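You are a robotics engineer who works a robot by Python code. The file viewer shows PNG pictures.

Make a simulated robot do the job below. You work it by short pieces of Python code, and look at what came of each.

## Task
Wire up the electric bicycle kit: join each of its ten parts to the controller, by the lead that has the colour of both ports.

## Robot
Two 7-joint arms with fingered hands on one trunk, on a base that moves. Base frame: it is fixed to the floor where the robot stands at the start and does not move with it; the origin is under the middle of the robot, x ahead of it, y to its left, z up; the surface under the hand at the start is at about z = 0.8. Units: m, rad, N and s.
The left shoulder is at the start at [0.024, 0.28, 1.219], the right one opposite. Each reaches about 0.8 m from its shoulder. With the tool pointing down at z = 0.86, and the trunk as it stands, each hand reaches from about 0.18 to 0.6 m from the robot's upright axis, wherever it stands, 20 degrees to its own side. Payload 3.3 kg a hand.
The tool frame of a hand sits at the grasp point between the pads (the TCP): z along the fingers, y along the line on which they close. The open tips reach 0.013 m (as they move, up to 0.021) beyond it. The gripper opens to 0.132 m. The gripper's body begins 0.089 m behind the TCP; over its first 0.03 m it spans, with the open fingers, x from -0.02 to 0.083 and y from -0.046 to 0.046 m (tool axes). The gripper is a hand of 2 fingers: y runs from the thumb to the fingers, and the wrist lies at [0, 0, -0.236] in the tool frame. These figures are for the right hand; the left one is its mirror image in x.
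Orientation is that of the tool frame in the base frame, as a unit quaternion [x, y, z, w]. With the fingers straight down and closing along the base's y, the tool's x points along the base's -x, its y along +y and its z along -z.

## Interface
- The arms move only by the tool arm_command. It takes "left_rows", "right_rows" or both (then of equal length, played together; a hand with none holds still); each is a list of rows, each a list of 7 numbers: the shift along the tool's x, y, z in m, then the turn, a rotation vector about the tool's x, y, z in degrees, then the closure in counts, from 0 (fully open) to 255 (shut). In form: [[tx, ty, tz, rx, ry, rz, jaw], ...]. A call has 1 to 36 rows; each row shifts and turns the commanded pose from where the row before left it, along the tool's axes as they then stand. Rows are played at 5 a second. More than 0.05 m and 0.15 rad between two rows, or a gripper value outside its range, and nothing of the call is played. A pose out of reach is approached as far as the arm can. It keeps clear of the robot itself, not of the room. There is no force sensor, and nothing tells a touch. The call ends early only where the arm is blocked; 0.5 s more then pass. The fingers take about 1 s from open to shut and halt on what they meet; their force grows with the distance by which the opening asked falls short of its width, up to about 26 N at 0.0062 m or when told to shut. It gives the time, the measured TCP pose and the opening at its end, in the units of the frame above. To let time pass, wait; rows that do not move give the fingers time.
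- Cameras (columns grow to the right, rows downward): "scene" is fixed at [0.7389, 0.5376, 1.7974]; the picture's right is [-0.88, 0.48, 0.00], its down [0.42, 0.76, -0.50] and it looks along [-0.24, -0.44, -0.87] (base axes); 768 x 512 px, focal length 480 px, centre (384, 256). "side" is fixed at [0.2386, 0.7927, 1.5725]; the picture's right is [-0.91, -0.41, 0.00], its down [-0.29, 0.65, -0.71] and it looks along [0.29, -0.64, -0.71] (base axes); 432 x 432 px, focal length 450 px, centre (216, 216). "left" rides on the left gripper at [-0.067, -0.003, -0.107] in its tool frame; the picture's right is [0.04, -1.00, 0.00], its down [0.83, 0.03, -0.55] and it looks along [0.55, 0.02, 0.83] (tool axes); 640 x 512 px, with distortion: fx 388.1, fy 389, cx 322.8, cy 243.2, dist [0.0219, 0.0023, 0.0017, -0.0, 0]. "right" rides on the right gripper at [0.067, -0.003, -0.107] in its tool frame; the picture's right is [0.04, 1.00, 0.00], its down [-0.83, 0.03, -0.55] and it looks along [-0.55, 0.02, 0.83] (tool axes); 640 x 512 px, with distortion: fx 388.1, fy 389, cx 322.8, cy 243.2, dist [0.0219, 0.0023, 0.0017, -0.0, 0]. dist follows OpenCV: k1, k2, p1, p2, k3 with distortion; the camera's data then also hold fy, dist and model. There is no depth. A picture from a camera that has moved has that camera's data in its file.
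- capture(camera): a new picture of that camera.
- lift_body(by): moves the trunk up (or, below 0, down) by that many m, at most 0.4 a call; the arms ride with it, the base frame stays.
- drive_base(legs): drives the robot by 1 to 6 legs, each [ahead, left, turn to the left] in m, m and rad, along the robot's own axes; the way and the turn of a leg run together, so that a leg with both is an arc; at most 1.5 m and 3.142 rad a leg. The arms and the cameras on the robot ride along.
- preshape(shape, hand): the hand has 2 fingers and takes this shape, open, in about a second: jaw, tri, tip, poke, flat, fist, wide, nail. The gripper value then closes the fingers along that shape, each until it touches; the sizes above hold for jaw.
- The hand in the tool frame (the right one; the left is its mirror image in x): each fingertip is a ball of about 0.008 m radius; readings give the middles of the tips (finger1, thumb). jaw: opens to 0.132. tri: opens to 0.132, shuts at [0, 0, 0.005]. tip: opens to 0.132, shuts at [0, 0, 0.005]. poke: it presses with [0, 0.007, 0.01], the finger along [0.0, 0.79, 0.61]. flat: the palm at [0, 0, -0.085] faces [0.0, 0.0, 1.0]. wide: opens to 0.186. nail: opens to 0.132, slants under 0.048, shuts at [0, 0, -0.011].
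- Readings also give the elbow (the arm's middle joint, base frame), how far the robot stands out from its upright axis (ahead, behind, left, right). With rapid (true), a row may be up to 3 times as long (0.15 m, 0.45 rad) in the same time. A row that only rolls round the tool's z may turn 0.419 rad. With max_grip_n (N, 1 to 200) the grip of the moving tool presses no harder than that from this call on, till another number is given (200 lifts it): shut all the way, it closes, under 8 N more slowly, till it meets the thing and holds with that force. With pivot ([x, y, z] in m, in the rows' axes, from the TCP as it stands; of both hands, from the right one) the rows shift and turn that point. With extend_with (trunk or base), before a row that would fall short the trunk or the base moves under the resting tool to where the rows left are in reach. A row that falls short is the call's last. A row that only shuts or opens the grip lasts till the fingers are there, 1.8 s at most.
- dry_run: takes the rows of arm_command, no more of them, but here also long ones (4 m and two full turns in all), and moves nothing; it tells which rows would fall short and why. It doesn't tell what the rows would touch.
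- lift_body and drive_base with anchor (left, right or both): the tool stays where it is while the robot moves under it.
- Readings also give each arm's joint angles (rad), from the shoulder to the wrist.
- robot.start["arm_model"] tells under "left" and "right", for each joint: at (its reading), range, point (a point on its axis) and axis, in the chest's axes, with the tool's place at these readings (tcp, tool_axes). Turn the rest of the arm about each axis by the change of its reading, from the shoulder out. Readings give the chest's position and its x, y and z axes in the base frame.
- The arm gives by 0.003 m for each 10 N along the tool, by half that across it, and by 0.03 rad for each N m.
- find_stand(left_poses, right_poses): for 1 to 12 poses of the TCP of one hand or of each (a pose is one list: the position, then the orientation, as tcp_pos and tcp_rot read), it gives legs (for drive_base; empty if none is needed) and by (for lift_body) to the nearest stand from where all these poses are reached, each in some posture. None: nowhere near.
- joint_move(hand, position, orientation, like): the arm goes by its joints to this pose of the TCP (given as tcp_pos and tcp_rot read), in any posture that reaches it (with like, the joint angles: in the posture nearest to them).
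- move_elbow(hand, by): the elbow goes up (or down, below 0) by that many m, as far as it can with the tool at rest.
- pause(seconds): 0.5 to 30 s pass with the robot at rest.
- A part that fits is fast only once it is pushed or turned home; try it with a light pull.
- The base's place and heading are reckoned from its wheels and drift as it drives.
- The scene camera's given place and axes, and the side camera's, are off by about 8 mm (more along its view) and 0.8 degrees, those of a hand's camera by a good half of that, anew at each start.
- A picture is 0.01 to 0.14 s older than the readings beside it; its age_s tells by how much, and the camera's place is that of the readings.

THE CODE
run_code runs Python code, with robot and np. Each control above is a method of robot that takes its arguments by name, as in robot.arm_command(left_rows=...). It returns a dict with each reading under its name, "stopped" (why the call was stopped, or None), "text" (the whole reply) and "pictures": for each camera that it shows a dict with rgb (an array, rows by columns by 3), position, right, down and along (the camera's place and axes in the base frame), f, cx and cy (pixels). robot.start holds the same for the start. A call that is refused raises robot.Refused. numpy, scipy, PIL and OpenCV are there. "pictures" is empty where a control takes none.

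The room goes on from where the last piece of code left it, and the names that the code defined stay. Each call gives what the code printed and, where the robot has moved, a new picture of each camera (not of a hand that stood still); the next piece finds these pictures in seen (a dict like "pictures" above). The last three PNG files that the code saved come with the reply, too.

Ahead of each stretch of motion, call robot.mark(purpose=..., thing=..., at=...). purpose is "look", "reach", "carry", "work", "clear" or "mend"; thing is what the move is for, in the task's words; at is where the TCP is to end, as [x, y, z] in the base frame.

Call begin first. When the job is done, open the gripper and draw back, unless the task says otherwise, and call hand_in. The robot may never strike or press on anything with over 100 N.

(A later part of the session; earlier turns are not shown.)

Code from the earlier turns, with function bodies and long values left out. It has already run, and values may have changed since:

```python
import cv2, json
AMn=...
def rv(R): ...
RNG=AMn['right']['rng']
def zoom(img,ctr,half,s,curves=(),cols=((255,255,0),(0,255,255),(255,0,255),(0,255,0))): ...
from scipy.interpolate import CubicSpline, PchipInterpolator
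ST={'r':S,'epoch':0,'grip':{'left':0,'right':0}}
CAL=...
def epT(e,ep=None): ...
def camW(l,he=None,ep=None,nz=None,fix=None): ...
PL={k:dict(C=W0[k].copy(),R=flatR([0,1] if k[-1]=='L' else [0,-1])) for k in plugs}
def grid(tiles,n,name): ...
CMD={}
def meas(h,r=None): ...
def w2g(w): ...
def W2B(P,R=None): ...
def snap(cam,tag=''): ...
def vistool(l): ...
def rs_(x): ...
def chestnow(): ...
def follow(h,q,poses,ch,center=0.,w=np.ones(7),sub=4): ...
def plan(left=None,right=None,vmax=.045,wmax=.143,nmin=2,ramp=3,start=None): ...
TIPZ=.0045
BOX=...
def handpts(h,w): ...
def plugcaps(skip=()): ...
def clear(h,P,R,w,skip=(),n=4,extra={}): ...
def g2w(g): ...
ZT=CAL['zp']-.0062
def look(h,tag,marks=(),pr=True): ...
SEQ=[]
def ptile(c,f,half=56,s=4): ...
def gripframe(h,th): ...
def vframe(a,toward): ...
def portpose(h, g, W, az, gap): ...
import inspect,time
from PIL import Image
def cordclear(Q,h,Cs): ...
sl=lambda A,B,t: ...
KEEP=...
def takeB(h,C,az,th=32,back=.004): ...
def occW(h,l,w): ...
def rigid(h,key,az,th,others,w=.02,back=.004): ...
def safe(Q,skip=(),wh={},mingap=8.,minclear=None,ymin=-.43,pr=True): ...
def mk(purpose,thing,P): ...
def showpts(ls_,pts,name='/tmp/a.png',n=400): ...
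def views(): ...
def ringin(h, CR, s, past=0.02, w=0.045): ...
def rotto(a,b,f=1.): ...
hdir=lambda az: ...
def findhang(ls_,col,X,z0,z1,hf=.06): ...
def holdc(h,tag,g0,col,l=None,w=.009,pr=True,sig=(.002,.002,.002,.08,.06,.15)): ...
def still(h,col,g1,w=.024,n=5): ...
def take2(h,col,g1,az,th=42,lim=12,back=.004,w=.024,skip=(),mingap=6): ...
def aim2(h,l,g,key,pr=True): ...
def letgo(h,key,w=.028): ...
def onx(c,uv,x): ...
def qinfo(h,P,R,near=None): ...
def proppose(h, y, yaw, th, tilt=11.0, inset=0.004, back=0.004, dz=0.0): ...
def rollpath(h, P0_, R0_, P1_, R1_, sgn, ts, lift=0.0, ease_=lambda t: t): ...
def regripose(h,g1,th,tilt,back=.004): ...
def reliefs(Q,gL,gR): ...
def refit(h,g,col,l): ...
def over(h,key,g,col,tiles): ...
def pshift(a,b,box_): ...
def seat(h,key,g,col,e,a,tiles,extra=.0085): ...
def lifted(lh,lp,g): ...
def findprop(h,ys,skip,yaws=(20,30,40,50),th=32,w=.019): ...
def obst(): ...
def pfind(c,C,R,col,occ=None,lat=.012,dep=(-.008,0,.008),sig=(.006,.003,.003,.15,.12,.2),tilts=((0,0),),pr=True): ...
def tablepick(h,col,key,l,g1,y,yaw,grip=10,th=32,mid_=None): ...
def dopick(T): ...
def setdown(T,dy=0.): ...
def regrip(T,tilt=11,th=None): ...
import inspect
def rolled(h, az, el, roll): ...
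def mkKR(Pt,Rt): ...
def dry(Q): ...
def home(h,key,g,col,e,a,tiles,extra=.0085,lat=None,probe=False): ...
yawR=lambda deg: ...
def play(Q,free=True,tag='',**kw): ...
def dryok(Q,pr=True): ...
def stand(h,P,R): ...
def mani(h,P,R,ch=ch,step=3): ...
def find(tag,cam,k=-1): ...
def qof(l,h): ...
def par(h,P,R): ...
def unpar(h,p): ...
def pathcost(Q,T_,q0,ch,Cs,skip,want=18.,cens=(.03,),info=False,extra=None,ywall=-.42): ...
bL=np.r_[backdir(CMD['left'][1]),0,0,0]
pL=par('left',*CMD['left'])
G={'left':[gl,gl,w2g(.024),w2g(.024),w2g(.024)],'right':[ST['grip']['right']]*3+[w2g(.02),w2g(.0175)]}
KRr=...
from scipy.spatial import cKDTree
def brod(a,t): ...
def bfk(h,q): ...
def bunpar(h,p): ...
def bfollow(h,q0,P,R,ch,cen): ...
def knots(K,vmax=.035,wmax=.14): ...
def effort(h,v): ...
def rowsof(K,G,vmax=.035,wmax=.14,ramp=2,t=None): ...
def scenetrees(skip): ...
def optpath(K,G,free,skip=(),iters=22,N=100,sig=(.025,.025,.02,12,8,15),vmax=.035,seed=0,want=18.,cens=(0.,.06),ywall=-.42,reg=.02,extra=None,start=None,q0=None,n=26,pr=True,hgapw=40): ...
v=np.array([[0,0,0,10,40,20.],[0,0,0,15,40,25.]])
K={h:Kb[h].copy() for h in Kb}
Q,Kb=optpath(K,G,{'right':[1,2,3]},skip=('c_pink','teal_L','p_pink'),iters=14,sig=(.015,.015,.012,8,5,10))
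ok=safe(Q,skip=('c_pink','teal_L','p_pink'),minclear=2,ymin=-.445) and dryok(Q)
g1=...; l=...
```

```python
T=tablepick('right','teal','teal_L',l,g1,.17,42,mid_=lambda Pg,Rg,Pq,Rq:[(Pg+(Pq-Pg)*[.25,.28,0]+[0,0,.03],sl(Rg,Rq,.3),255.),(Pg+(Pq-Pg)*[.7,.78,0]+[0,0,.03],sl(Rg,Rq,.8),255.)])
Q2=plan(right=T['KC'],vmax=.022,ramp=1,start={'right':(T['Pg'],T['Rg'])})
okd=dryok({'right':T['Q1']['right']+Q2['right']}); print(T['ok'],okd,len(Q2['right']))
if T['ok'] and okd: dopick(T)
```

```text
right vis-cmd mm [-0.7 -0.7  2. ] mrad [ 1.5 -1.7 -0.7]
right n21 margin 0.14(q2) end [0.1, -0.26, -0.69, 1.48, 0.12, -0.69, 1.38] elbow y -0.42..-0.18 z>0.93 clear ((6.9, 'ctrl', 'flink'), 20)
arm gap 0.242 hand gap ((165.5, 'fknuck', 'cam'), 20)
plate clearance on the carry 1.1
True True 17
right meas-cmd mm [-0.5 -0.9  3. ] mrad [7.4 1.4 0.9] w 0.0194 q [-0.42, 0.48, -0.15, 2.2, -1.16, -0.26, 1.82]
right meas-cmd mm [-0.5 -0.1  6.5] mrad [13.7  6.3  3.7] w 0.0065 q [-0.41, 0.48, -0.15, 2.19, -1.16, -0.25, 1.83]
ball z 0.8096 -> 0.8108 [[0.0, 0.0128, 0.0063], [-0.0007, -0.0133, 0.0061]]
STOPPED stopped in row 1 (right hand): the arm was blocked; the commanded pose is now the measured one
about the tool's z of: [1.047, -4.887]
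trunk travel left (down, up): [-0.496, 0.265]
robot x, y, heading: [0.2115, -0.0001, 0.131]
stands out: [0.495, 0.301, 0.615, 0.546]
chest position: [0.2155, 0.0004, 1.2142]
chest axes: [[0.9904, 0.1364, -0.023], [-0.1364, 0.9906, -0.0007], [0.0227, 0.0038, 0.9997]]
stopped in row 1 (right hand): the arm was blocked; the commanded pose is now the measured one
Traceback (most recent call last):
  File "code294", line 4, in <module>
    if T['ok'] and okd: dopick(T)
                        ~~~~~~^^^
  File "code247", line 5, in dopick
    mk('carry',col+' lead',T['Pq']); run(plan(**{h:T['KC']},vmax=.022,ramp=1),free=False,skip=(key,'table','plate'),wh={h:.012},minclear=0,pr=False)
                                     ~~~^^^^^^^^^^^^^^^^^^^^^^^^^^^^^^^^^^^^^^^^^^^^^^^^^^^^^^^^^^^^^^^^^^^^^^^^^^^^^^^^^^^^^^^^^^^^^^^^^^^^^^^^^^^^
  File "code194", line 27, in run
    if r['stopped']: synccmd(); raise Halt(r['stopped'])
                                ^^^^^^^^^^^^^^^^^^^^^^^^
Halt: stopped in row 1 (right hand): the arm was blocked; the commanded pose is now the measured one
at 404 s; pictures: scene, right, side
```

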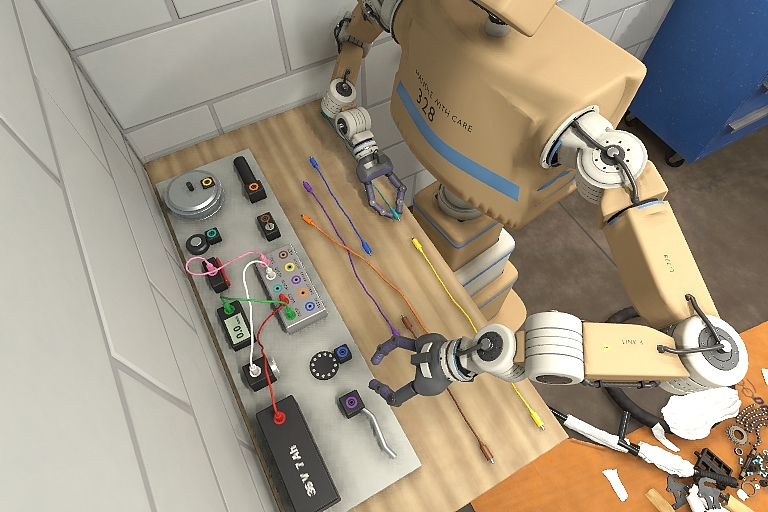

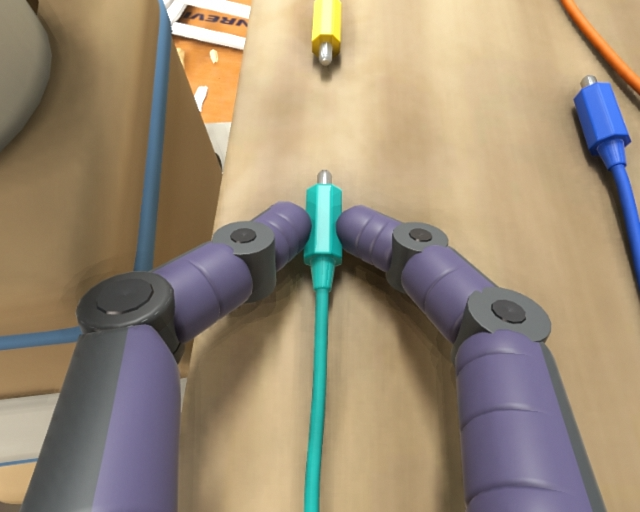

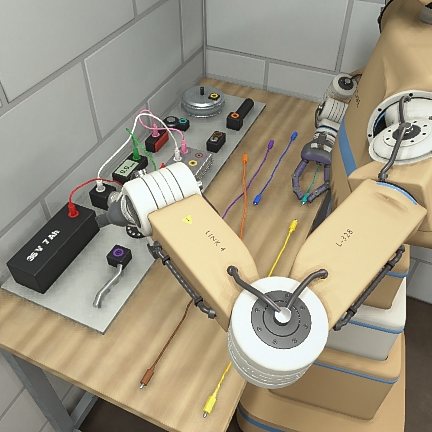

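```python
l=look('right','stop',pr=False); SEQ.clear(); Fr=gripframe('right',32); g=dict(C=np.array([0,0,TIPZ])+Fr@[-.002,0,.0035],R=Fr)
g=holdc('right','stop',g,'teal',l=l); print(ST['r']['right_fingertips'],ST['r']['right_elbow'],np.round(meas('right')[0],4),np.round(T['Pg'],4),ST['grip']); P,R=vistool(l); print(np.round(P+R@g['C'],4))
grid(SEQ,1,'/tmp/a.png')
```

```text
stop      up -3.8 side -0.6 along 3.4 theta 30.7 yaw -0.6 roll 2.2 (79/117) col 1.00 w 0.0076
[[0.0, 0.011, 0.005], [0.0, -0.013, 0.0045]] [0.2575, -0.4719, 0.9952] [ 0.3783 -0.0525  0.8124] [ 0.3795 -0.055   0.809 ] {'left': 208.636, 'right': 255.0}
[ 0.3783 -0.0474  0.8069]
at 404 s; pictures: a.png
```

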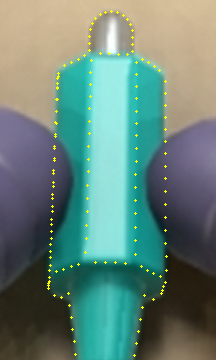

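```python
qR=np.array(ST['r']['right_joint angles']); print(qR)
Q2=plan(right=T['KC'],vmax=.022,ramp=1)
for cen in(0,.04): print(np.round(follow('right',qR,Q2['right'],chestnow(),cen)[::2],3))
s0=seen['scene']['rgb']; Image.fromarray(zoom(s0,(350,70),(90,70),6)).save('/tmp/a.png')
```

```text
[-0.278  0.773 -0.536  2.21  -0.752 -0.204  1.895]
[[-0.279  0.767 -0.524  2.267 -0.736 -0.283  1.943  0.     0.254 -0.471  0.998]
 [-0.21   0.657 -0.553  2.281 -0.731 -0.428  2.016  0.     0.261 -0.445  0.976]
 [-0.149  0.524 -0.59   2.234 -0.703 -0.551  2.024  0.     0.267 -0.409  0.955]
 [-0.121  0.376 -0.621  2.163 -0.614 -0.672  1.952  0.     0.266 -0.369  0.937]
 [-0.108  0.222 -0.657  2.072 -0.453 -0.768  1.808  0.     0.261 -0.325  0.926]
 [-0.079  0.081 -0.71   1.96  -0.232 -0.815  1.638  0.     0.263 -0.282  0.922]
 [-0.012 -0.036 -0.759  1.822 -0.035 -0.813  1.525  0.     0.276 -0.245  0.924]
 [ 0.077 -0.136 -0.78   1.651  0.1   -0.772  1.48   0.     0.297 -0.212  0.931]
 [ 0.148 -0.202 -0.769  1.477  0.133 -0.691  1.487  0.     0.314 -0.191  0.938]]
[[-0.276  0.771 -0.531  2.267 -0.73  -0.283  1.944  0.     0.255 -0.472  0.998]
 [-0.2    0.669 -0.573  2.281 -0.712 -0.427  2.018  0.     0.264 -0.447  0.977]
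 [-0.132  0.544 -0.621  2.235 -0.673 -0.548  2.03   0.     0.272 -0.413  0.957]
 [-0.097  0.404 -0.663  2.164 -0.575 -0.667  1.966  0.     0.273 -0.375  0.94 ]
 [-0.077  0.257 -0.707  2.074 -0.413 -0.762  1.836  0.     0.271 -0.332  0.928]
 [-0.041  0.12  -0.762  1.96  -0.2   -0.811  1.683  0.     0.274 -0.291  0.923]
 [ 0.028  0.003 -0.811  1.822 -0.013 -0.813  1.585  0.     0.288 -0.253  0.924]
 [ 0.115 -0.098 -0.832  1.651  0.113 -0.775  1.548  0.     0.308 -0.22   0.93 ]
 [ 0.184 -0.166 -0.825  1.477  0.144 -0.697  1.559  0.     0.325 -0.199  0.938]]
at 404 s; pictures: a.png
```

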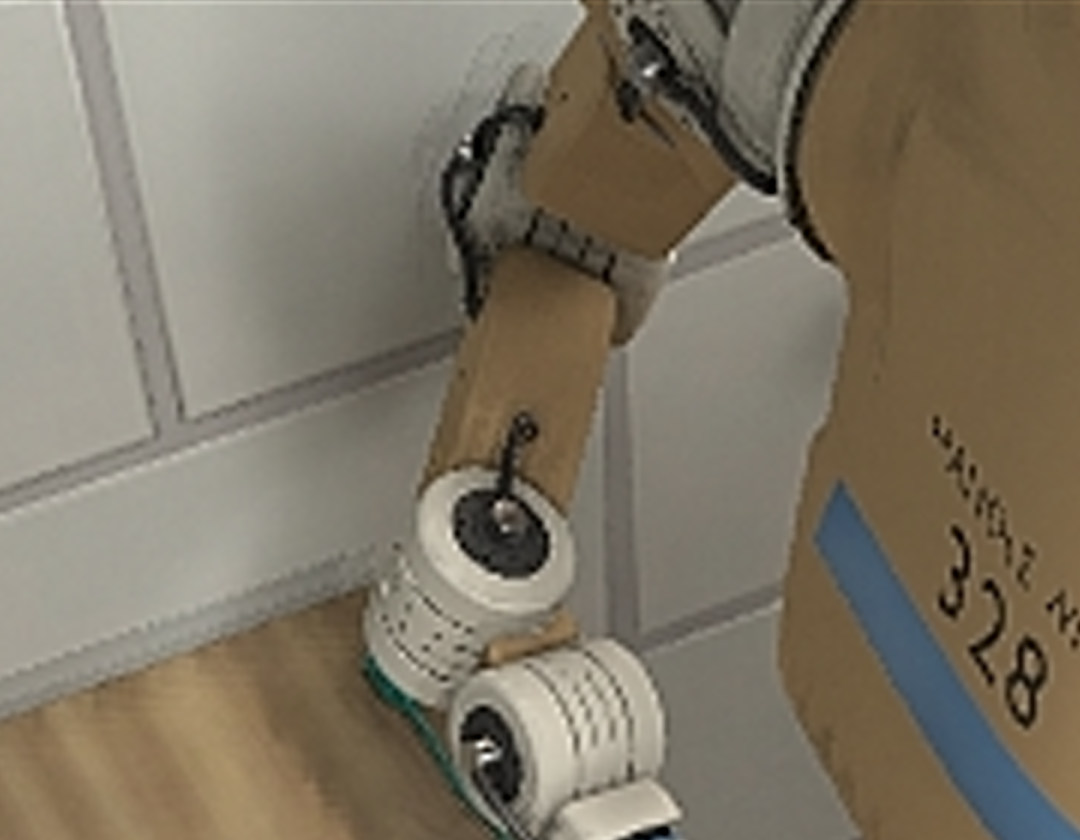

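```python
n1=9; mk('carry','teal lead',T['Pq'])
r=play({'right':Q2['right'][:n1]},free=False); print(r['right_elbow'])
if not r['stopped']:
    r=play({'right':Q2['right'][n1:]},free=False); print(r['right_elbow'])
    for k in('teal_L','teal_R'): PL[k]['gone']=True
    l=look('right','propped',pr=False); g=holdc('right','propped',g,'teal',l=l); P,R=vistool(l); C=P+R@g['C']; print('plug',np.round(C,4),'want',np.round(T['Cq']-[0,0,.003],4)); T.update(g=g,l=l,Cnow=C); grid(SEQ,2,'/tmp/a.png')
```

```text
right meas-cmd mm [ 1.3 -0.4 -0.8] mrad [-4.7  0.2  2.5] w 0.0073 q [-0.12, 0.23, -0.66, 2.09, -0.45, -0.77, 1.8]
[0.2583, -0.3276, 0.9277]
right meas-cmd mm [ 1.  -2.4  1.7] mrad [ 2.7 -2.8 -3.8] w 0.007 q [0.21, -0.12, -0.89, 1.51, 0.17, -0.71, 1.62]
[0.332, -0.2079, 0.9355]
propped   up -3.7 side -0.3 along 3.3 theta 31.9 yaw -0.4 roll -2.0 (82/107) col 1.00 w 0.007
plug [0.6233 0.1716 0.8181] want [0.6236 0.173  0.8164]
at 409 s; pictures: scene, right, side, a.png
```

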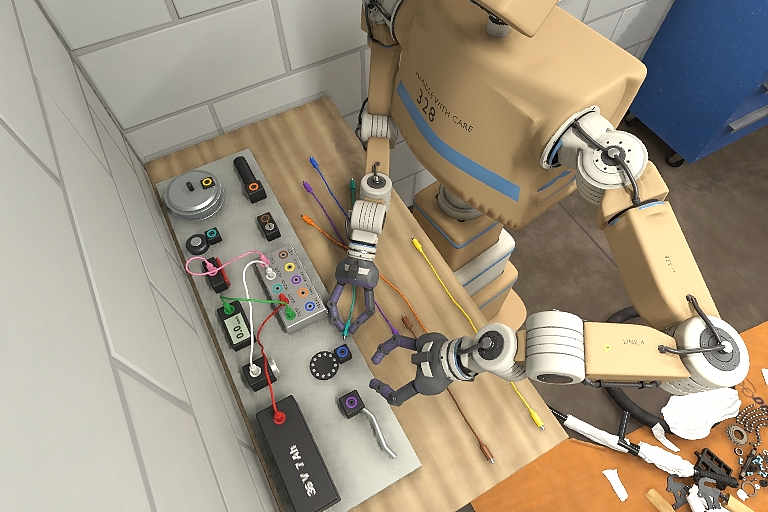

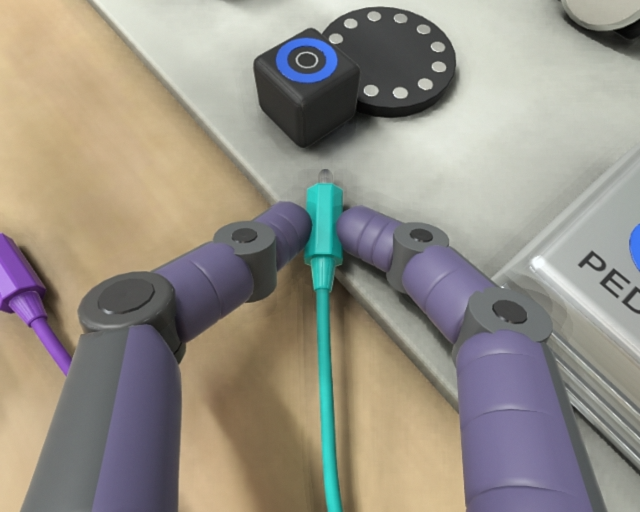

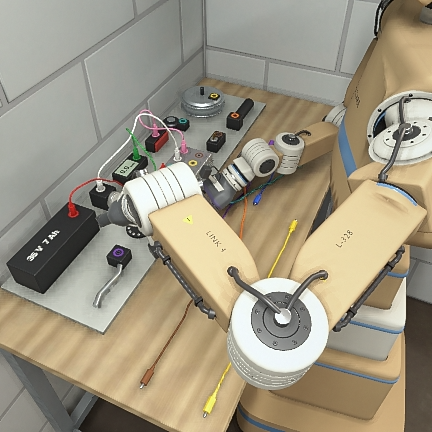

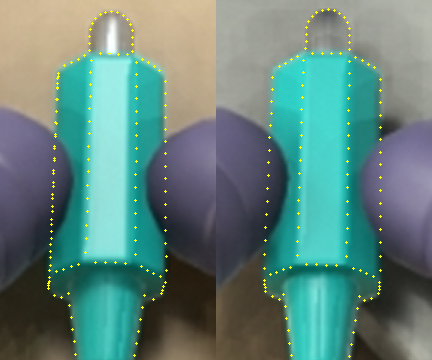

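```python
g2=setdown(T); print(np.round(g2['R'][:,2],2))
if abs(g2['R'][2,2])<.12 and g2['good']>55:
    gR=regrip(T)
grid(SEQ,len(SEQ),'/tmp/a.png')
```

```text
move [ 0.2  1.3 -1.6] [(3.1, 'ctrl', 'flink'), (28.1, 'pedal', 'tnail')]
right meas-cmd mm [ 1.6 -0.1  3.3] mrad [ 2.2 -4.1 -1.5] w 0.0179 q [0.21, -0.13, -0.89, 1.49, 0.17, -0.7, 1.62]
teal C [0.6218 0.1744 0.8179] axis [0.62 0.78 0.04] 97/142 col 1.00
[0.62 0.78 0.04]
right vis-cmd mm [ 0.6 -0.4  4.3] mrad [ 1.3 -6.5  1.2]
[(1.5, 'plate', 'fball'), (8.1, 'ctrl', 'flink'), (30.3, 'pedal', 'tnail')]
right meas-cmd mm [-0.8  1.8  1.5] mrad [ 8.9 -7.8 -4.3] w 0.018 q [0.26, -0.1, -1.04, 1.46, 0.32, -0.69, 1.48]
around    up -1.1 side 0.5 along 3.5 theta 36.6 yaw -2.0 roll 6.1 (87/148) col 1.00 w 0.018
right meas-cmd mm [ 3.6 -0.3  2.2] mrad [  5.6  -7.9 -11.8] w 0.0159 q [0.26, -0.1, -1.03, 1.46, 0.33, -0.69, 1.48]
shut      up -0.2 side 0.9 along 2.0 theta 34.6 yaw -2.1 roll 5.2 (82/126) col 1.00 w 0.0159
at 413 s; pictures: scene, right, side, a.png
```

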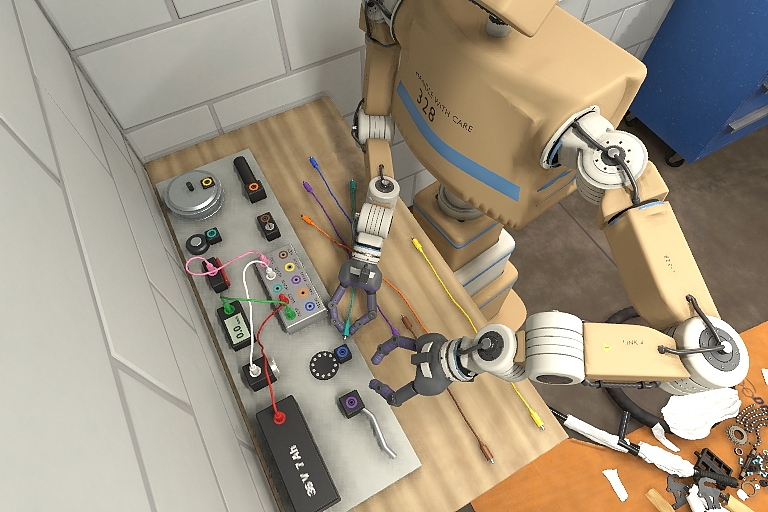

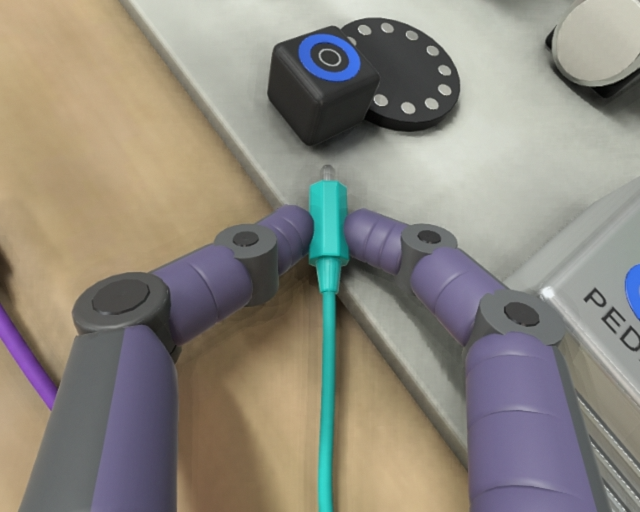

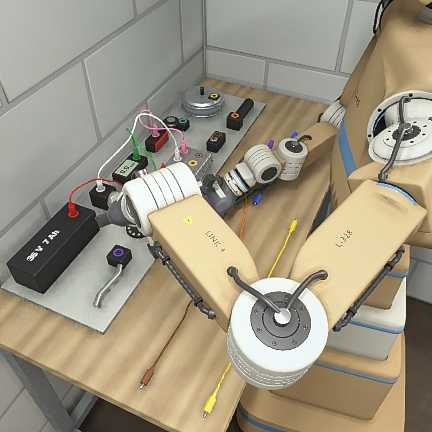

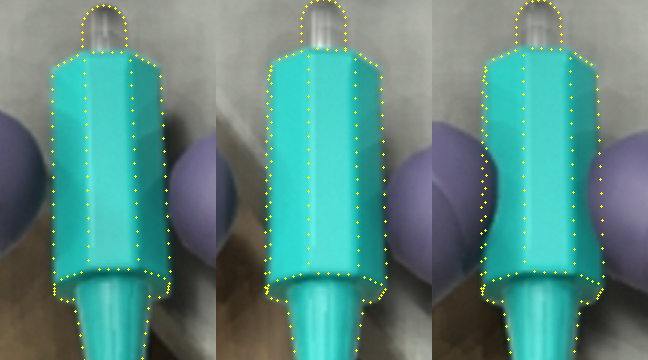

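```python
pR=par('right',*CMD['right']); pL=par('left',*CMD['left']); print(np.round(pR,3),np.round(pL,3))
ori=(0,0,0,10,6,6)
K={'right':np.array([pR+[-.01,-.008,.045,0,-2,2],[.595,.135,1.0,48,22,35],[.59,.09,1.16,50,16,72],[.59,.07,1.245,50,14,88]]),
   'left':np.array([pL+[0,-.002,0,0,0,0],[.61,.29,.985,-38,42,177],[.565,.15,.92,-40,38,180],[.545,.06,.885,-40,35,180]])}
G={'right':255.,'left':w2g(.024)}
Q,Kb=optpath(K,G,{'right':[(1,(.015,.015,.01,10,8,8)),(2,(.01,.01,.01,10,8,8)),(3,(.005,.01,0,8,5,3))],'left':[(1,(.01,.01,.01,5,4,4)),(2,(.01,.01,.01,5,4,4))]},skip=(),iters=14,vmax=.032,reg=.05)
qe={h:follow(h,np.array(ST['r'][h+'_joint angles']),Q[h],chestnow(),.02)[-1,:7] for h in Q}
Qlift=Q
for az in(0,10,20,30): print(az,[ (th,clear('right',*takeB('right',CAL['W']['p_teal']+[0,0,.013],az,th,.002),.016,n=1)[0],qinfo('right',*takeB('right',CAL['W']['p_teal']+[0,0,.013],az,th,.002))) for th in(45,60)])
for az in(-10,-5,0): print(az,[rigid('left','c_teal',az,th,['c_white','c_red'],w=.0156,back=.0055) for th in(50,55,60)])
```

```text
[ 0.617  0.169  0.819 44.739 31.345 12.91 ] [  0.633   0.331   1.001 -36.481  43.244 174.862]
left end q [0.55, 0.6, -1.27, 2.24, -0.18, -0.96, -0.65] elbow [0.31, 0.44, 1.0] min y 0.439 margin 0.29
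   clearance 72.4 (mid 74.3) body 0.030
right end q [1.54, 0.5, -0.87, 2.3, -1.08, -0.49, 2.22] elbow [0.55, -0.36, 1.22] min y -0.368 margin 0.29
   clearance 12.9 (mid 34.0) body -0.035
   gap 137 {'leftlen': 1.4, 'rightlen': 2.9, 'rightbody': 18.6, 't': 1.7}
cost 154.7 -> 26.1 13 s
right [[0.607, 0.161, 0.864, 45.0, 29.0, 15.0], [0.605, 0.099, 1.0, 81.0, 8.0, 44.0], [0.593, 0.093, 1.161, 67.0, 15.0, 72.0], [0.591, 0.074, 1.245, 66.0, 13.0, 88.0]]
left [[0.633, 0.329, 1.001, -36.0, 43.0, 175.0], [0.612, 0.287, 0.981, -38.0, 43.0, 177.0], [0.569, 0.147, 0.915, -40.0, 38.0, 180.0], [0.545, 0.06, 0.885, -40.0, 35.0, 180.0]]
0 [(45, (5.3, 'horn', 'fnail'), ([0.6, 0.5, -0.7, 1.7, -0.5, -1.2, -0.2], 0.8, [0.44, -0.38, 1.0])), (60, (-10.5, 'keyblk', 'cam'), ([0.6, 0.6, -1.2, 1.7, 0.5, -1.0, -0.6], 0.8, [0.44, -0.4, 1.01]))]
10 [(45, (5.3, 'horn', 'fnail'), ([0.7, 0.7, -0.9, 1.7, -0.7, -0.9, 0.0], 0.8, [0.46, -0.42, 1.05])), (60, (3.0, 'throttle', 'cam'), ([0.5, 0.7, -1.0, 1.7, 0.2, -0.8, -0.6], 0.76, [0.42, -0.43, 1.01]))]
20 [(45, (5.3, 'horn', 'fnail'), ([0.7, 0.7, -0.8, 1.7, -0.7, -0.8, -0.2], 0.76, [0.45, -0.43, 1.04])), (60, (-17.1, 'throttle', 'cam'), ([0.3, 0.7, -0.6, 1.7, -0.1, -0.6, -0.7], 0.79, [0.39, -0.43, 1.0]))]
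30 [(45, (5.3, 'horn', 'fnail'), ([0.6, 0.7, -0.6, 1.6, -0.8, -0.6, -0.4], 0.66, [0.44, -0.43, 1.04])), (60, (-13.5, 'throttle', 'cam'), ([0.3, 0.6, -0.4, 1.6, -0.4, -0.4, -0.8], 0.87, [0.38, -0.42, 0.99]))]
-10 [(-0.5, 'c_red', 'rel', 'tknuck'), (-0.1, 'c_red', 'body', 'tdist'), (-0.3, 'c_red', 'body', 'tknuck')]
-5 [(1.0, 'c_white', 'body', 'fknuck'), (1.4, 'c_red', 'body', 'tdist'), (1.6, 'c_red', 'body', 'tdist')]
0 [(-1.1, 'c_white', 'body', 'fknuck'), (-1.0, 'c_white', 'body', 'fknuck'), (-0.8, 'c_white', 'body', 'fknuck')]
at 413 s; pictures: none, as the robot has not moved
```

```python
src=inspect.getsource(optpath).replace("np.abs(Xc-[0,0,-.08])-[.13,.17,.17]","np.abs(Xc-[0,0,-.05])-[.125,.16,.14]").replace("c[h+'body']=2000","db[...,-5:-3]+=.03; c[h+'body']=2000"); 
import linecache
def redefine(src,tag):
    fn='<%s>'%tag; linecache.cache[fn]=(len(src),None,src.splitlines(True),fn); exec(compile(src,fn,'exec'),globals()); nm=src.split('(')[0].split()[-1]; KEEP[nm]=globals()[nm]
redefine(src,'optpath2')
def portpar(h,key,az,th,gap=.006,back=.003): return par(h,*W2B(*takeB(h,CAL['W'][key]+[0,0,.013+.0097+gap],az,th,back)))
eR=portpar('right','p_teal',10,46); eL=portpar('left','c_teal',-5,55,.014,.005); print(np.round(eR,3),np.round(eL,3))
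K={'right':np.array([pR+[-.01,-.008,.045,0,-2,2],[.60,.125,1.0,50,20,38],[.592,.09,1.16,50,15,76],[.59,.07,1.245,50,13,96],[.635,.0,1.17,42,22,140],[.675,-.07,1.08,30,30,180],[.76,-.16,.97,14,38,180],eR+[-.003,0,.035,0,0,0],eR]),
   'left':np.array([pL+[0,-.002,0,0,0,0],[.61,.29,.985,-38,42,177],[.565,.15,.92,-40,38,180],[.59,.02,.88,-40,35,180],[.645,.035,.915,-30,35,180],[.672,.04,.925,-22,35,180],[.675,.032,.92,-10,35,180],eL+[-.022,.002,.012,0,0,0],eL])}
fr={'right':[(1,(.015,.015,.01,10,8,8)),(2,(.01,.01,.01,10,8,8)),(3,(.005,.01,0,10,4,3)),(4,(.015,.015,.015,10,8,8)),(5,(.015,.015,.015,10,8,5)),(6,(.01,.01,.01,8,6,4))]}
Qc,Kc=optpath(K,G,fr,skip=('c_white','c_red','horn'),iters=20,vmax=.032,reg=.05,n=44,want=10)
for cen in(0,.06): print(np.round(follow('right',np.array(ST['r']['right_joint angles']),Qc['right'],chestnow(),cen)[::3],2))
```

```text
[  0.791  -0.188   0.873  10.     44.    180.   ] [  0.711   0.028   0.896  -5.     35.    180.   ]
left end q [0.96, 0.06, -1.48, 1.55, -0.06, -1.31, -0.16] elbow [0.43, 0.3, 1.04] min y 0.300 margin 0.25
   clearance -1.4 (mid 22.8) body 0.067
right end q [1.46, 0.73, -1.91, 1.74, -0.55, -0.77, 0.66] elbow [0.52, -0.42, 1.18] min y -0.422 margin 0.25
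   clearance 13.5 (mid 56.7) body 0.014
   gap 118 {'leftlen': 2.5, 'leftlim': 0.1, 'rightlen': 6.1, 'rightlim': 0.1, 'rightelb': 0.1, 't': 3.5}
cost 292.5 -> 14.2 23 s
right [[0.607, 0.161, 0.864, 45.0, 29.0, 15.0], [0.599, 0.127, 0.999, 47.0, 3.0, 50.0], [0.597, 0.088, 1.156, 66.0, -2.0, 80.0], [0.592, 0.079, 1.245, 64.0, 16.0, 97.0], [0.654, 0.013, 1.167, 50.0, 37.0, 138.0], [0.7, -0.056, 1.075, 35.0, 40.0, 173.0], [0.769, -0.147, 0.962, 7.0, 30.0, 180.0], [0.788, -0.188, 0.908, 10.0, 44.0, 180.0], [0.791, -0.188, 0.873, 10.0, 44.0, 180.0]]
left [[0.633, 0.329, 1.001, -36.0, 43.0, 175.0], [0.61, 0.29, 0.985, -38.0, 42.0, 177.0], [0.565, 0.15, 0.92, -40.0, 38.0, 180.0], [0.59, 0.02, 0.88, -40.0, 35.0, 180.0], [0.645, 0.035, 0.915, -30.0, 35.0, 180.0], [0.672, 0.04, 0.925, -22.0, 35.0, 180.0], [0.675, 0.032, 0.92, -10.0, 35.0, 180.0], [0.689, 0.03, 0.908, -5.0, 35.0, 180.0], [0.711, 0.028, 0.896, -5.0, 35.0, 180.0]]
[[ 0.26 -0.1  -1.03  1.51  0.32 -0.73  1.47  0.    0.35 -0.21  0.94]
 [ 0.29  0.03 -1.16  1.8   0.47 -0.76  1.25  0.    0.36 -0.25  0.94]
 [ 0.34  0.16 -1.26  1.92  0.58 -0.55  0.97  0.    0.37 -0.28  0.94]
 [ 0.54  0.35 -1.25  2.17  0.4  -0.64  0.88  0.    0.43 -0.33  0.97]
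 [ 0.91  0.59 -1.18  2.28 -0.02 -0.57  1.25  0.    0.49 -0.39  1.06]
 [ 1.37  0.61 -1.16  2.35 -0.47 -0.67  1.76  0.    0.54 -0.39  1.17]
 [ 1.88  0.54 -1.19  2.25 -0.98 -0.38  2.16  0.    0.53 -0.37  1.3 ]
 [ 1.97  0.53 -1.28  2.14 -1.13 -0.23  1.85  0.    0.53 -0.36  1.32]
 [ 1.92  0.58 -1.41  2.14 -1.17 -0.31  1.42  0.    0.53 -0.38  1.3 ]
 [ 1.81  0.65 -1.55  2.17 -1.15 -0.53  1.1   0.    0.53 -0.39  1.27]
 [ 1.65  0.59 -1.72  2.1  -1.19 -0.99  1.28  0.    0.54 -0.38  1.23]
 [ 1.6   0.72 -1.94  1.94 -0.69 -0.93  0.88  0.    0.53 -0.41  1.21]
 [ 1.52  0.71 -2.    1.74 -0.53 -0.75  0.71  0.    0.53 -0.41  1.19]]
[[ 0.26 -0.1  -1.03  1.51  0.32 -0.73  1.47  0.    0.35 -0.21  0.94]
 [ 0.29  0.03 -1.15  1.8   0.47 -0.76  1.25  0.    0.35 -0.25  0.94]
 [ 0.32  0.16 -1.24  1.93  0.56 -0.55  0.96  0.    0.37 -0.28  0.94]
 [ 0.51  0.34 -1.21  2.17  0.37 -0.64  0.87  0.    0.42 -0.33  0.97]
 [ 0.87  0.57 -1.13  2.28 -0.06 -0.57  1.24  0.    0.49 -0.38  1.05]
 [ 1.34  0.6  -1.11  2.35 -0.51 -0.67  1.76  0.    0.54 -0.38  1.16]
 [ 1.85  0.53 -1.15  2.24 -1.01 -0.38  2.16  0.    0.54 -0.36  1.3 ]
 [ 1.95  0.52 -1.25  2.14 -1.16 -0.24  1.85  0.    0.53 -0.36  1.32]
 [ 1.91  0.58 -1.39  2.14 -1.19 -0.31  1.42  0.    0.53 -0.38  1.3 ]
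 [ 1.79  0.65 -1.52  2.17 -1.17 -0.54  1.1   0.    0.53 -0.39  1.27]
 [ 1.63  0.59 -1.69  2.1  -1.2  -0.99  1.28  0.    0.54 -0.38  1.22]
 [ 1.56  0.74 -1.88  1.94 -0.7  -0.94  0.85  0.    0.53 -0.42  1.2 ]
 [ 1.46  0.73 -1.91  1.74 -0.55 -0.77  0.66  0.    0.52 -0.42  1.18]]
at 413 s; pictures: none, as the robot has not moved
```

```python
K={'right':Kc['right'][:4].copy(),'left':np.array([pL+[0,-.002,0,0,0,0],[.61,.29,.985,-38,42,177],[.57,.16,.925,-40,38,180],[.548,.07,.885,-40,35,180]])}
K['right'][1,4]=8; K['right'][2,4]=4
Q,_=optpath(K,G,{},vmax=.03)
ok=safe(Q,minclear=2) and dryok(Q)
def hangfit(ht,col,Xg,w=.024,hf=.06):
    V=views(); i=2 if ht=='left' else 3; X=findhang([V[0],V[1],V[i]],col,Xg[:2],Xg[2]-.035,Xg[2]+.035,hf); l=V[i]; c=camW(l)
    g1=pfind(c,X,vframe([0,0,-1.],X-c['position']),col,occ=occW(ht,l,w),lat=.012,dep=(-.012,-.006,0,.006,.012)); return g1,V
KEEP['hangfit']=hangfit
if ok:
    mk('carry','teal lead',Q['right'][-1][0]); r=play(Q); print(r['right_elbow']); SEQ.clear()
    g1,V=hangfit('left','teal',np.array([.60,.025,.88])); gR=holdc('right','high',gR,'teal',l=V[3]); grid([ptile(g1['c'],g1,(36,60),3),SEQ[-1]],2,'/tmp/a.png')
```

```text
left end q [0.55, 0.63, -1.25, 2.24, -0.22, -0.93, -0.62] elbow [0.31, 0.45, 1.0] min y 0.447 margin 0.27
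   clearance 72.4 (mid 76.4) body 0.040
right end q [1.76, 0.53, -1.09, 2.27, -0.99, -0.45, 2.18] elbow [0.54, -0.36, 1.27] min y -0.383 margin 0.26
   clearance 12.3 (mid 35.2) body 0.011
   gap 119 {'leftlen': 1.3, 'rightlen': 2.8, 'rightlim': 0.1, 'rightbody': 0.1, 't': 1.6}
cost 5.9 -> 5.9 0 s
right [[0.607, 0.161, 0.864, 45.0, 29.0, 15.0], [0.599, 0.127, 0.999, 47.0, 8.0, 50.0], [0.597, 0.088, 1.156, 66.0, 4.0, 80.0], [0.592, 0.079, 1.245, 64.0, 16.0, 97.0]]
left [[0.633, 0.329, 1.001, -36.0, 43.0, 175.0], [0.61, 0.29, 0.985, -38.0, 42.0, 177.0], [0.57, 0.16, 0.925, -40.0, 38.0, 180.0], [0.548, 0.07, 0.885, -40.0, 35.0, 180.0]]
left n18 margin 0.19(q4) end [0.56, 0.63, -1.25, 2.24, -0.22, -0.93, -0.62] elbow y 0.45..0.56 z>1.00 clear ((72.4, 'table', 'cam'), 17)
right n18 margin 0.18(q4) end [1.77, 0.53, -1.11, 2.27, -0.97, -0.45, 2.18] elbow y -0.38..-0.21 z>0.94 clear ((8.9, 'plate', 'tnail'), 0)
arm gap 0.179 hand gap ((114.0, 'fknuck', 'tnail'), 8)
right meas-cmd mm [ 3.3 -0.3 -5.9] mrad [ 2.3  7.3 -6.1] w 0.0129 q [1.78, 0.53, -1.12, 2.29, -0.98, -0.47, 2.2]
left meas-cmd mm [ 0.5 -0.8  1.8] mrad [ 3.2 -2.8  5.5] w 0.0225 q [0.55, 0.63, -1.25, 2.26, -0.2, -0.96, -0.63]
[0.5439, -0.3679, 1.2733]
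teal hangs at [0.648 0.025 0.879] score 11.9 views 2
teal C [0.6476 0.0149 0.8848] axis [-0.   -0.03 -1.  ] 52/77 col -0.50
high      up -1.6 side 0.1 along 4.1 theta 35.6 yaw -2.7 roll 3.2 (41/86) col 0.82 w 0.0129
at 418 s; pictures: scene, right, left, side, a.png
```

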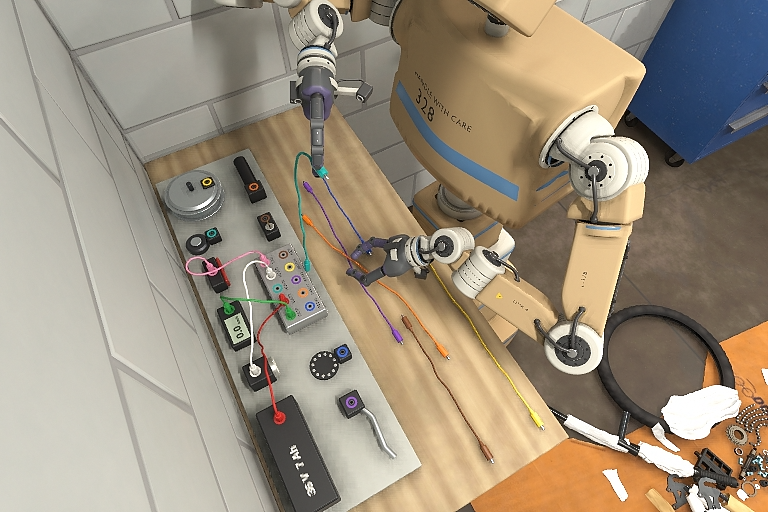

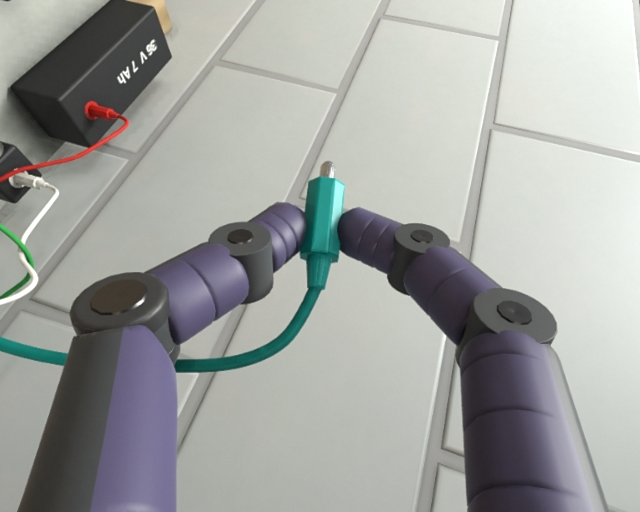

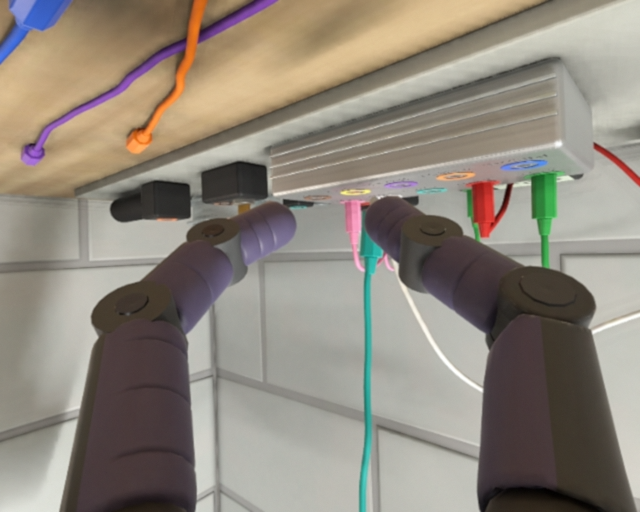

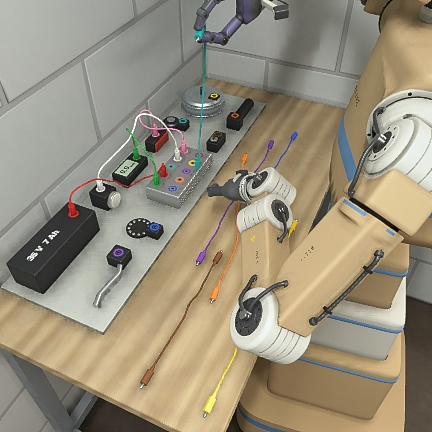

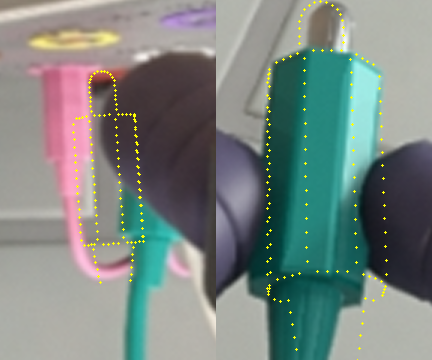

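```python
SEQ.clear()
for i in range(4):
    ls=[snap('scene'),snap('side'),look('left','v',pr=False)]; X=findhang(ls,'teal',[.62,.025],.865,.895,.05); time.sleep(.35)
l=look('right','high',pr=False); g0=dict(C=np.array([0,-.001,TIPZ])+gripframe('right',38)@[0,0,.003],R=gripframe('right',38)); gR=holdc('right','high',refit('right',g0,'teal',l),'teal',l=l)
grid([cv2.resize(ls[2]['c']['rgb'],(450,360)),SEQ[-1]] if False else [SEQ[-1]],1,'/tmp/a.png'); Image.fromarray(ls[2]['c']['rgb']).save('/tmp/b.png')
```

```text
teal hangs at [0.617 0.02  0.883] score 18.1 views 3
teal hangs at [0.615 0.021 0.883] score 17.9 views 3
teal hangs at [0.615 0.021 0.883] score 17.8 views 3
teal hangs at [0.615 0.021 0.883] score 17.9 views 3
high      up -1.1 side -0.4 along 3.9 theta 37.9 yaw 2.8 roll 3.2 (77/119) col 0.98 w 0.0129
at 422 s; pictures: a.png, b.png
```

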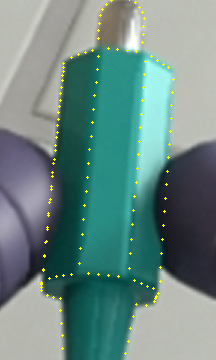

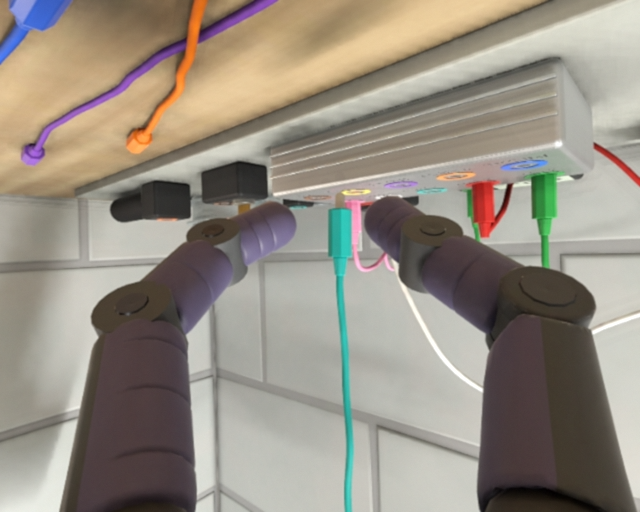

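```python
l=ls[2]; c=camW(l); g1=pfind(c,X,vframe([0,0,-1.],X-c['position']),'teal',occ=occW('left',l,.024),lat=.006,dep=(-.006,0,.006))
mk('reach','teal lead',g1['C'])
gL=take2('left','teal',g1,-32,th=55)
gR=holdc('right','high',gR,'teal')
grid(SEQ,len(SEQ),'/tmp/a.png')
```

```text
teal C [0.6211 0.015  0.8811] axis [-0.03  0.08 -1.  ] 113/130 col 1.00
still after 0 [0.6208 0.0151 0.8812] [-0.03  0.07 -1.  ] 117 moved 0.3
left vis-cmd mm [-0.4  0.2 -1.2] mrad [2.5 0.8 0.3]
left meas-cmd mm [ 0.5 -0.7  1.5] mrad [-0.9  0.9 -3.6] w 0.0226 q [0.65, 0.14, -1.49, 1.91, 0.71, -1.32, -1.23]
around    up 6.1 side -2.1 along 3.9 theta 50.9 yaw 1.6 roll 1.2 (100/131) col 1.00 w 0.0226
left meas-cmd mm [0.  0.4 1.1] mrad [-0.5  2.6 -3.7] w 0.0226 q [0.67, 0.17, -1.53, 1.94, 0.75, -1.33, -1.22]
around    up -0.2 side 0.2 along 4.5 theta 50.6 yaw 1.7 roll 2.0 (100/132) col 1.00 w 0.0226
left meas-cmd mm [ 0.  -0.   0.9] mrad [-1.4  2.9 -6.4] w 0.0159 q [0.67, 0.16, -1.53, 1.94, 0.75, -1.33, -1.22]
shut      up 0.5 side -0.1 along 3.8 theta 48.8 yaw 1.5 roll 0.3 (89/111) col 1.00 w 0.0159
high      up -1.0 side -0.4 along 3.9 theta 40.0 yaw 3.1 roll 2.8 (76/121) col 0.97 w 0.012
at 428 s; pictures: scene, left, side, a.png
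```

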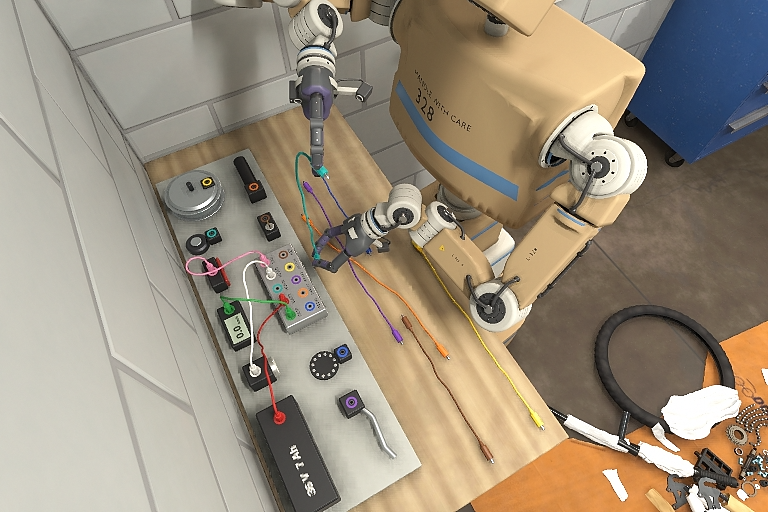

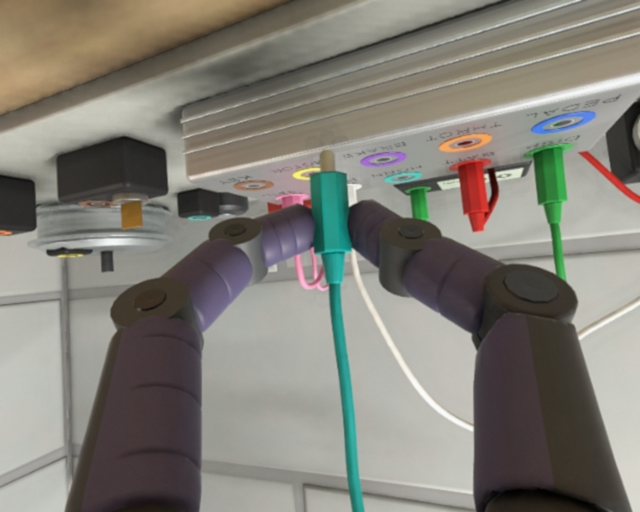

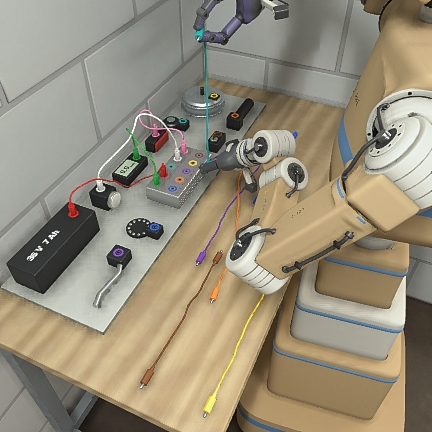

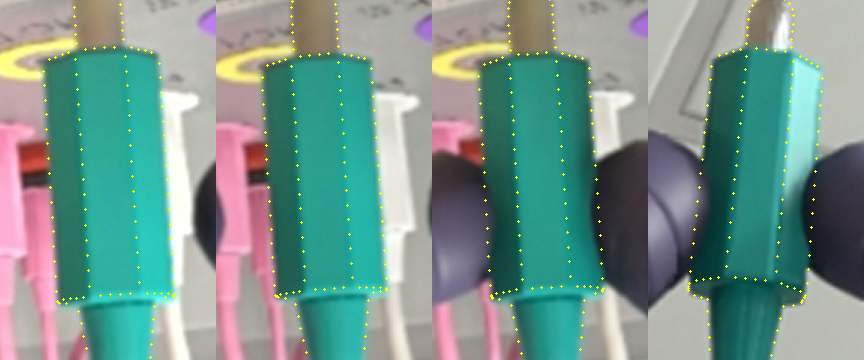

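```python
def ppar(h,g,key,az,gap): return par(h,*W2B(*portpose(h,g,CAL['W'][key],az,gap)))
def tether(gL,gR,Lmax):
    def f(V_):
        a=V_['left'][0]+V_['left'][1]@(gL['C']-gL['R'][:,2]*.021); b=V_['right'][0]+V_['right'][1]@(gR['C']-gR['R'][:,2]*.021); d=np.linalg.norm(a-b,axis=-1); lim=np.maximum(Lmax,d[:,:1]+.002)
        return 3000*(np.maximum(d-lim,0)**2).sum(1)
    return f
def withpush(Q,d=.024):
    return {h:Q[h][-36+3:]+[(Q[h][-1][0]-[0,0,d*i/3],Q[h][-1][1],255.) for i in(1,2,3)] for h in Q}
KEEP.update(ppar=ppar,tether=tether,withpush=withpush,portpar=portpar)
pR=par('right',*CMD['right']); pL=par('left',*CMD['left'])
eR=ppar('right',gR,'p_teal',10,.007); eL=ppar('left',gL,'c_teal',-5,.014); print(np.round(eR,3),np.round(eL,3))
K={'right':np.array([[.654,.013,1.167,50,37,138],[.70,-.056,1.075,35,40,175],[.769,-.147,.975,10,38,180],eR+[-.003,0,.035,0,0,0],eR]),
   'left':np.array([[.635,.035,.918,-30,38,180],[.668,.045,.925,-22,40,180],[.675,.034,.922,-10,40,180],eL+[-.02,.002,.012,0,0,0],eL])}
G={'right':255.,'left':255.}
fr={'right':[(0,(.012,.012,.012,8,6,6)),(1,(.012,.012,.012,8,6,4)),(2,(.01,.01,.01,6,6,3))],'left':[(1,(.004,.005,.004,4,3,0)),(2,(.004,.003,.004,3,3,0))]}
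Q,Kb=optpath(K,G,fr,skip=('c_white','c_red','horn'),iters=14,vmax=.03,reg=.05,want=12,extra=tether(gL,gR,.28))
a,b=reliefs(Q,gL,gR); print(np.round(np.linalg.norm(a-b,axis=1),2)); cordclear(Q,'left',obst()); cordclear(Q,'right',obst())
print([round(float((p+r_@(gL['C']+gL['R'][:,2]*.0227))[2]),3) for p,r_,_ in Q['left']][:8],[round(float(p[0]),3) for p,_,_ in Q['left']][:8])
print(safe(Q,minclear=0),dryok(withpush(Q)))
```

```text
[  0.79   -0.188   0.875   6.34   49.93  184.781] [  0.712   0.027   0.895  -3.708  41.222 181.961]
left end q [0.77, -0.03, -1.24, 1.51, 0.22, -1.36, -0.73] elbow [0.4, 0.27, 1.01] min y 0.246 margin 0.29
   clearance 0.9 (mid 20.4) body 0.018
right end q [1.41, 0.67, -1.69, 1.67, -0.87, -0.73, 0.71] elbow [0.53, -0.4, 1.17] min y -0.409 margin 0.31
   clearance 47.4 (mid 84.2) body 0.088
   gap 127 {'leftlen': 0.9, 'rightlen': 3.1, 't': 1.8}
cost 6.4 -> 5.9 14 s
right [[0.655, 0.013, 1.164, 52.0, 35.0, 138.0], [0.704, -0.056, 1.073, 36.0, 38.0, 172.0], [0.768, -0.146, 0.974, 13.0, 41.0, 180.0], [0.787, -0.188, 0.91, 6.0, 50.0, 185.0], [0.79, -0.188, 0.875, 6.0, 50.0, 185.0]]
left [[0.635, 0.035, 0.918, -30.0, 38.0, 180.0], [0.668, 0.043, 0.925, -20.0, 40.0, 180.0], [0.675, 0.035, 0.922, -10.0, 40.0, 180.0], [0.692, 0.029, 0.907, -4.0, 41.0, 182.0], [0.712, 0.027, 0.895, -4.0, 41.0, 182.0]]
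[0.34 0.33 0.31 0.29 0.27 0.25 0.23 0.21 0.2  0.18 0.18 0.18 0.19 0.2  0.21 0.22 0.23 0.24 0.23 0.23]
left cord clearance (5.8, 19, 'fknuck') end (5.8, 19, 'fknuck')
right cord clearance (83.8, 19, 'fknuck') end (83.8, 19, 'fknuck')
[0.861, 0.867, 0.873, 0.879, 0.885, 0.889, 0.891, 0.893] [0.614, 0.616, 0.619, 0.624, 0.629, 0.635, 0.642, 0.652]
left n20 margin 0.30(q2) end [0.76, -0.04, -1.24, 1.5, 0.3, -1.36, -0.81] elbow y 0.24..0.32 z>0.93 clear ((6.2, 'c_white.cord', 'fknuck'), 19)
right n20 margin 0.26(q4) end [1.41, 0.67, -1.7, 1.67, -0.87, -0.72, 0.71] elbow y -0.41..-0.37 z>1.17 clear ((23.1, 'horn', 'fnail'), 19)
arm gap 0.136 hand gap ((126.0, 'palm', 'fmid'), 10)
True True
at 428 s; pictures: scene, side
```

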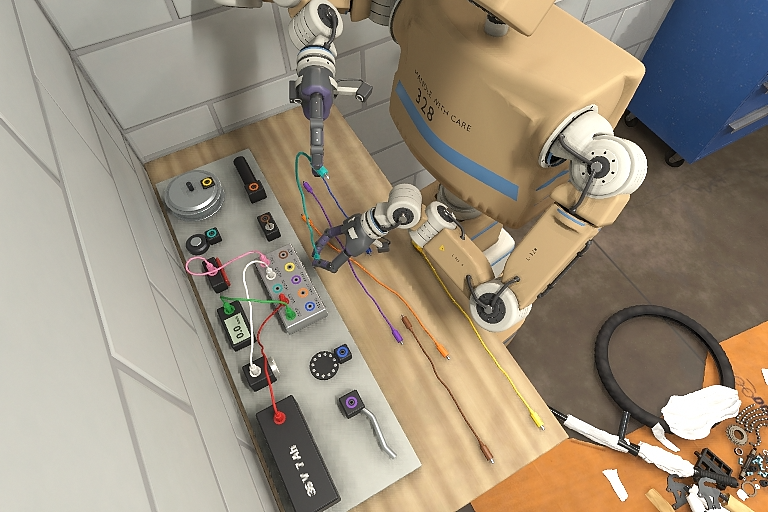

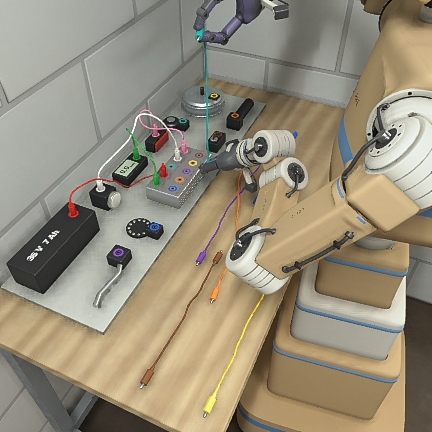

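```python
mk('carry','teal lead',Q['right'][-1][0]); n1=13
r=play({h:Q[h][:n1] for h in Q}); print(r['right_elbow'],np.round(par('right',*CMD['right']),2))
```

```text
right meas-cmd mm [-0.8 -3.6 -6.8] mrad [ 0.3  4.2 -1. ] w 0.0115 q [1.63, 0.7, -1.55, 2.11, -1.14, -0.74, 1.03]
left meas-cmd mm [-0.2 -0.9  0.8] mrad [-5.8  3.3 -5.3] w 0.0151 q [0.59, 0.07, -1.1, 1.86, 0.33, -1.39, -1.1]
[0.5341, -0.403, 1.2254] [  0.74  -0.1    1.02  23.18  39.35 177.04]
at 432 s; pictures: scene, right, left, side
```

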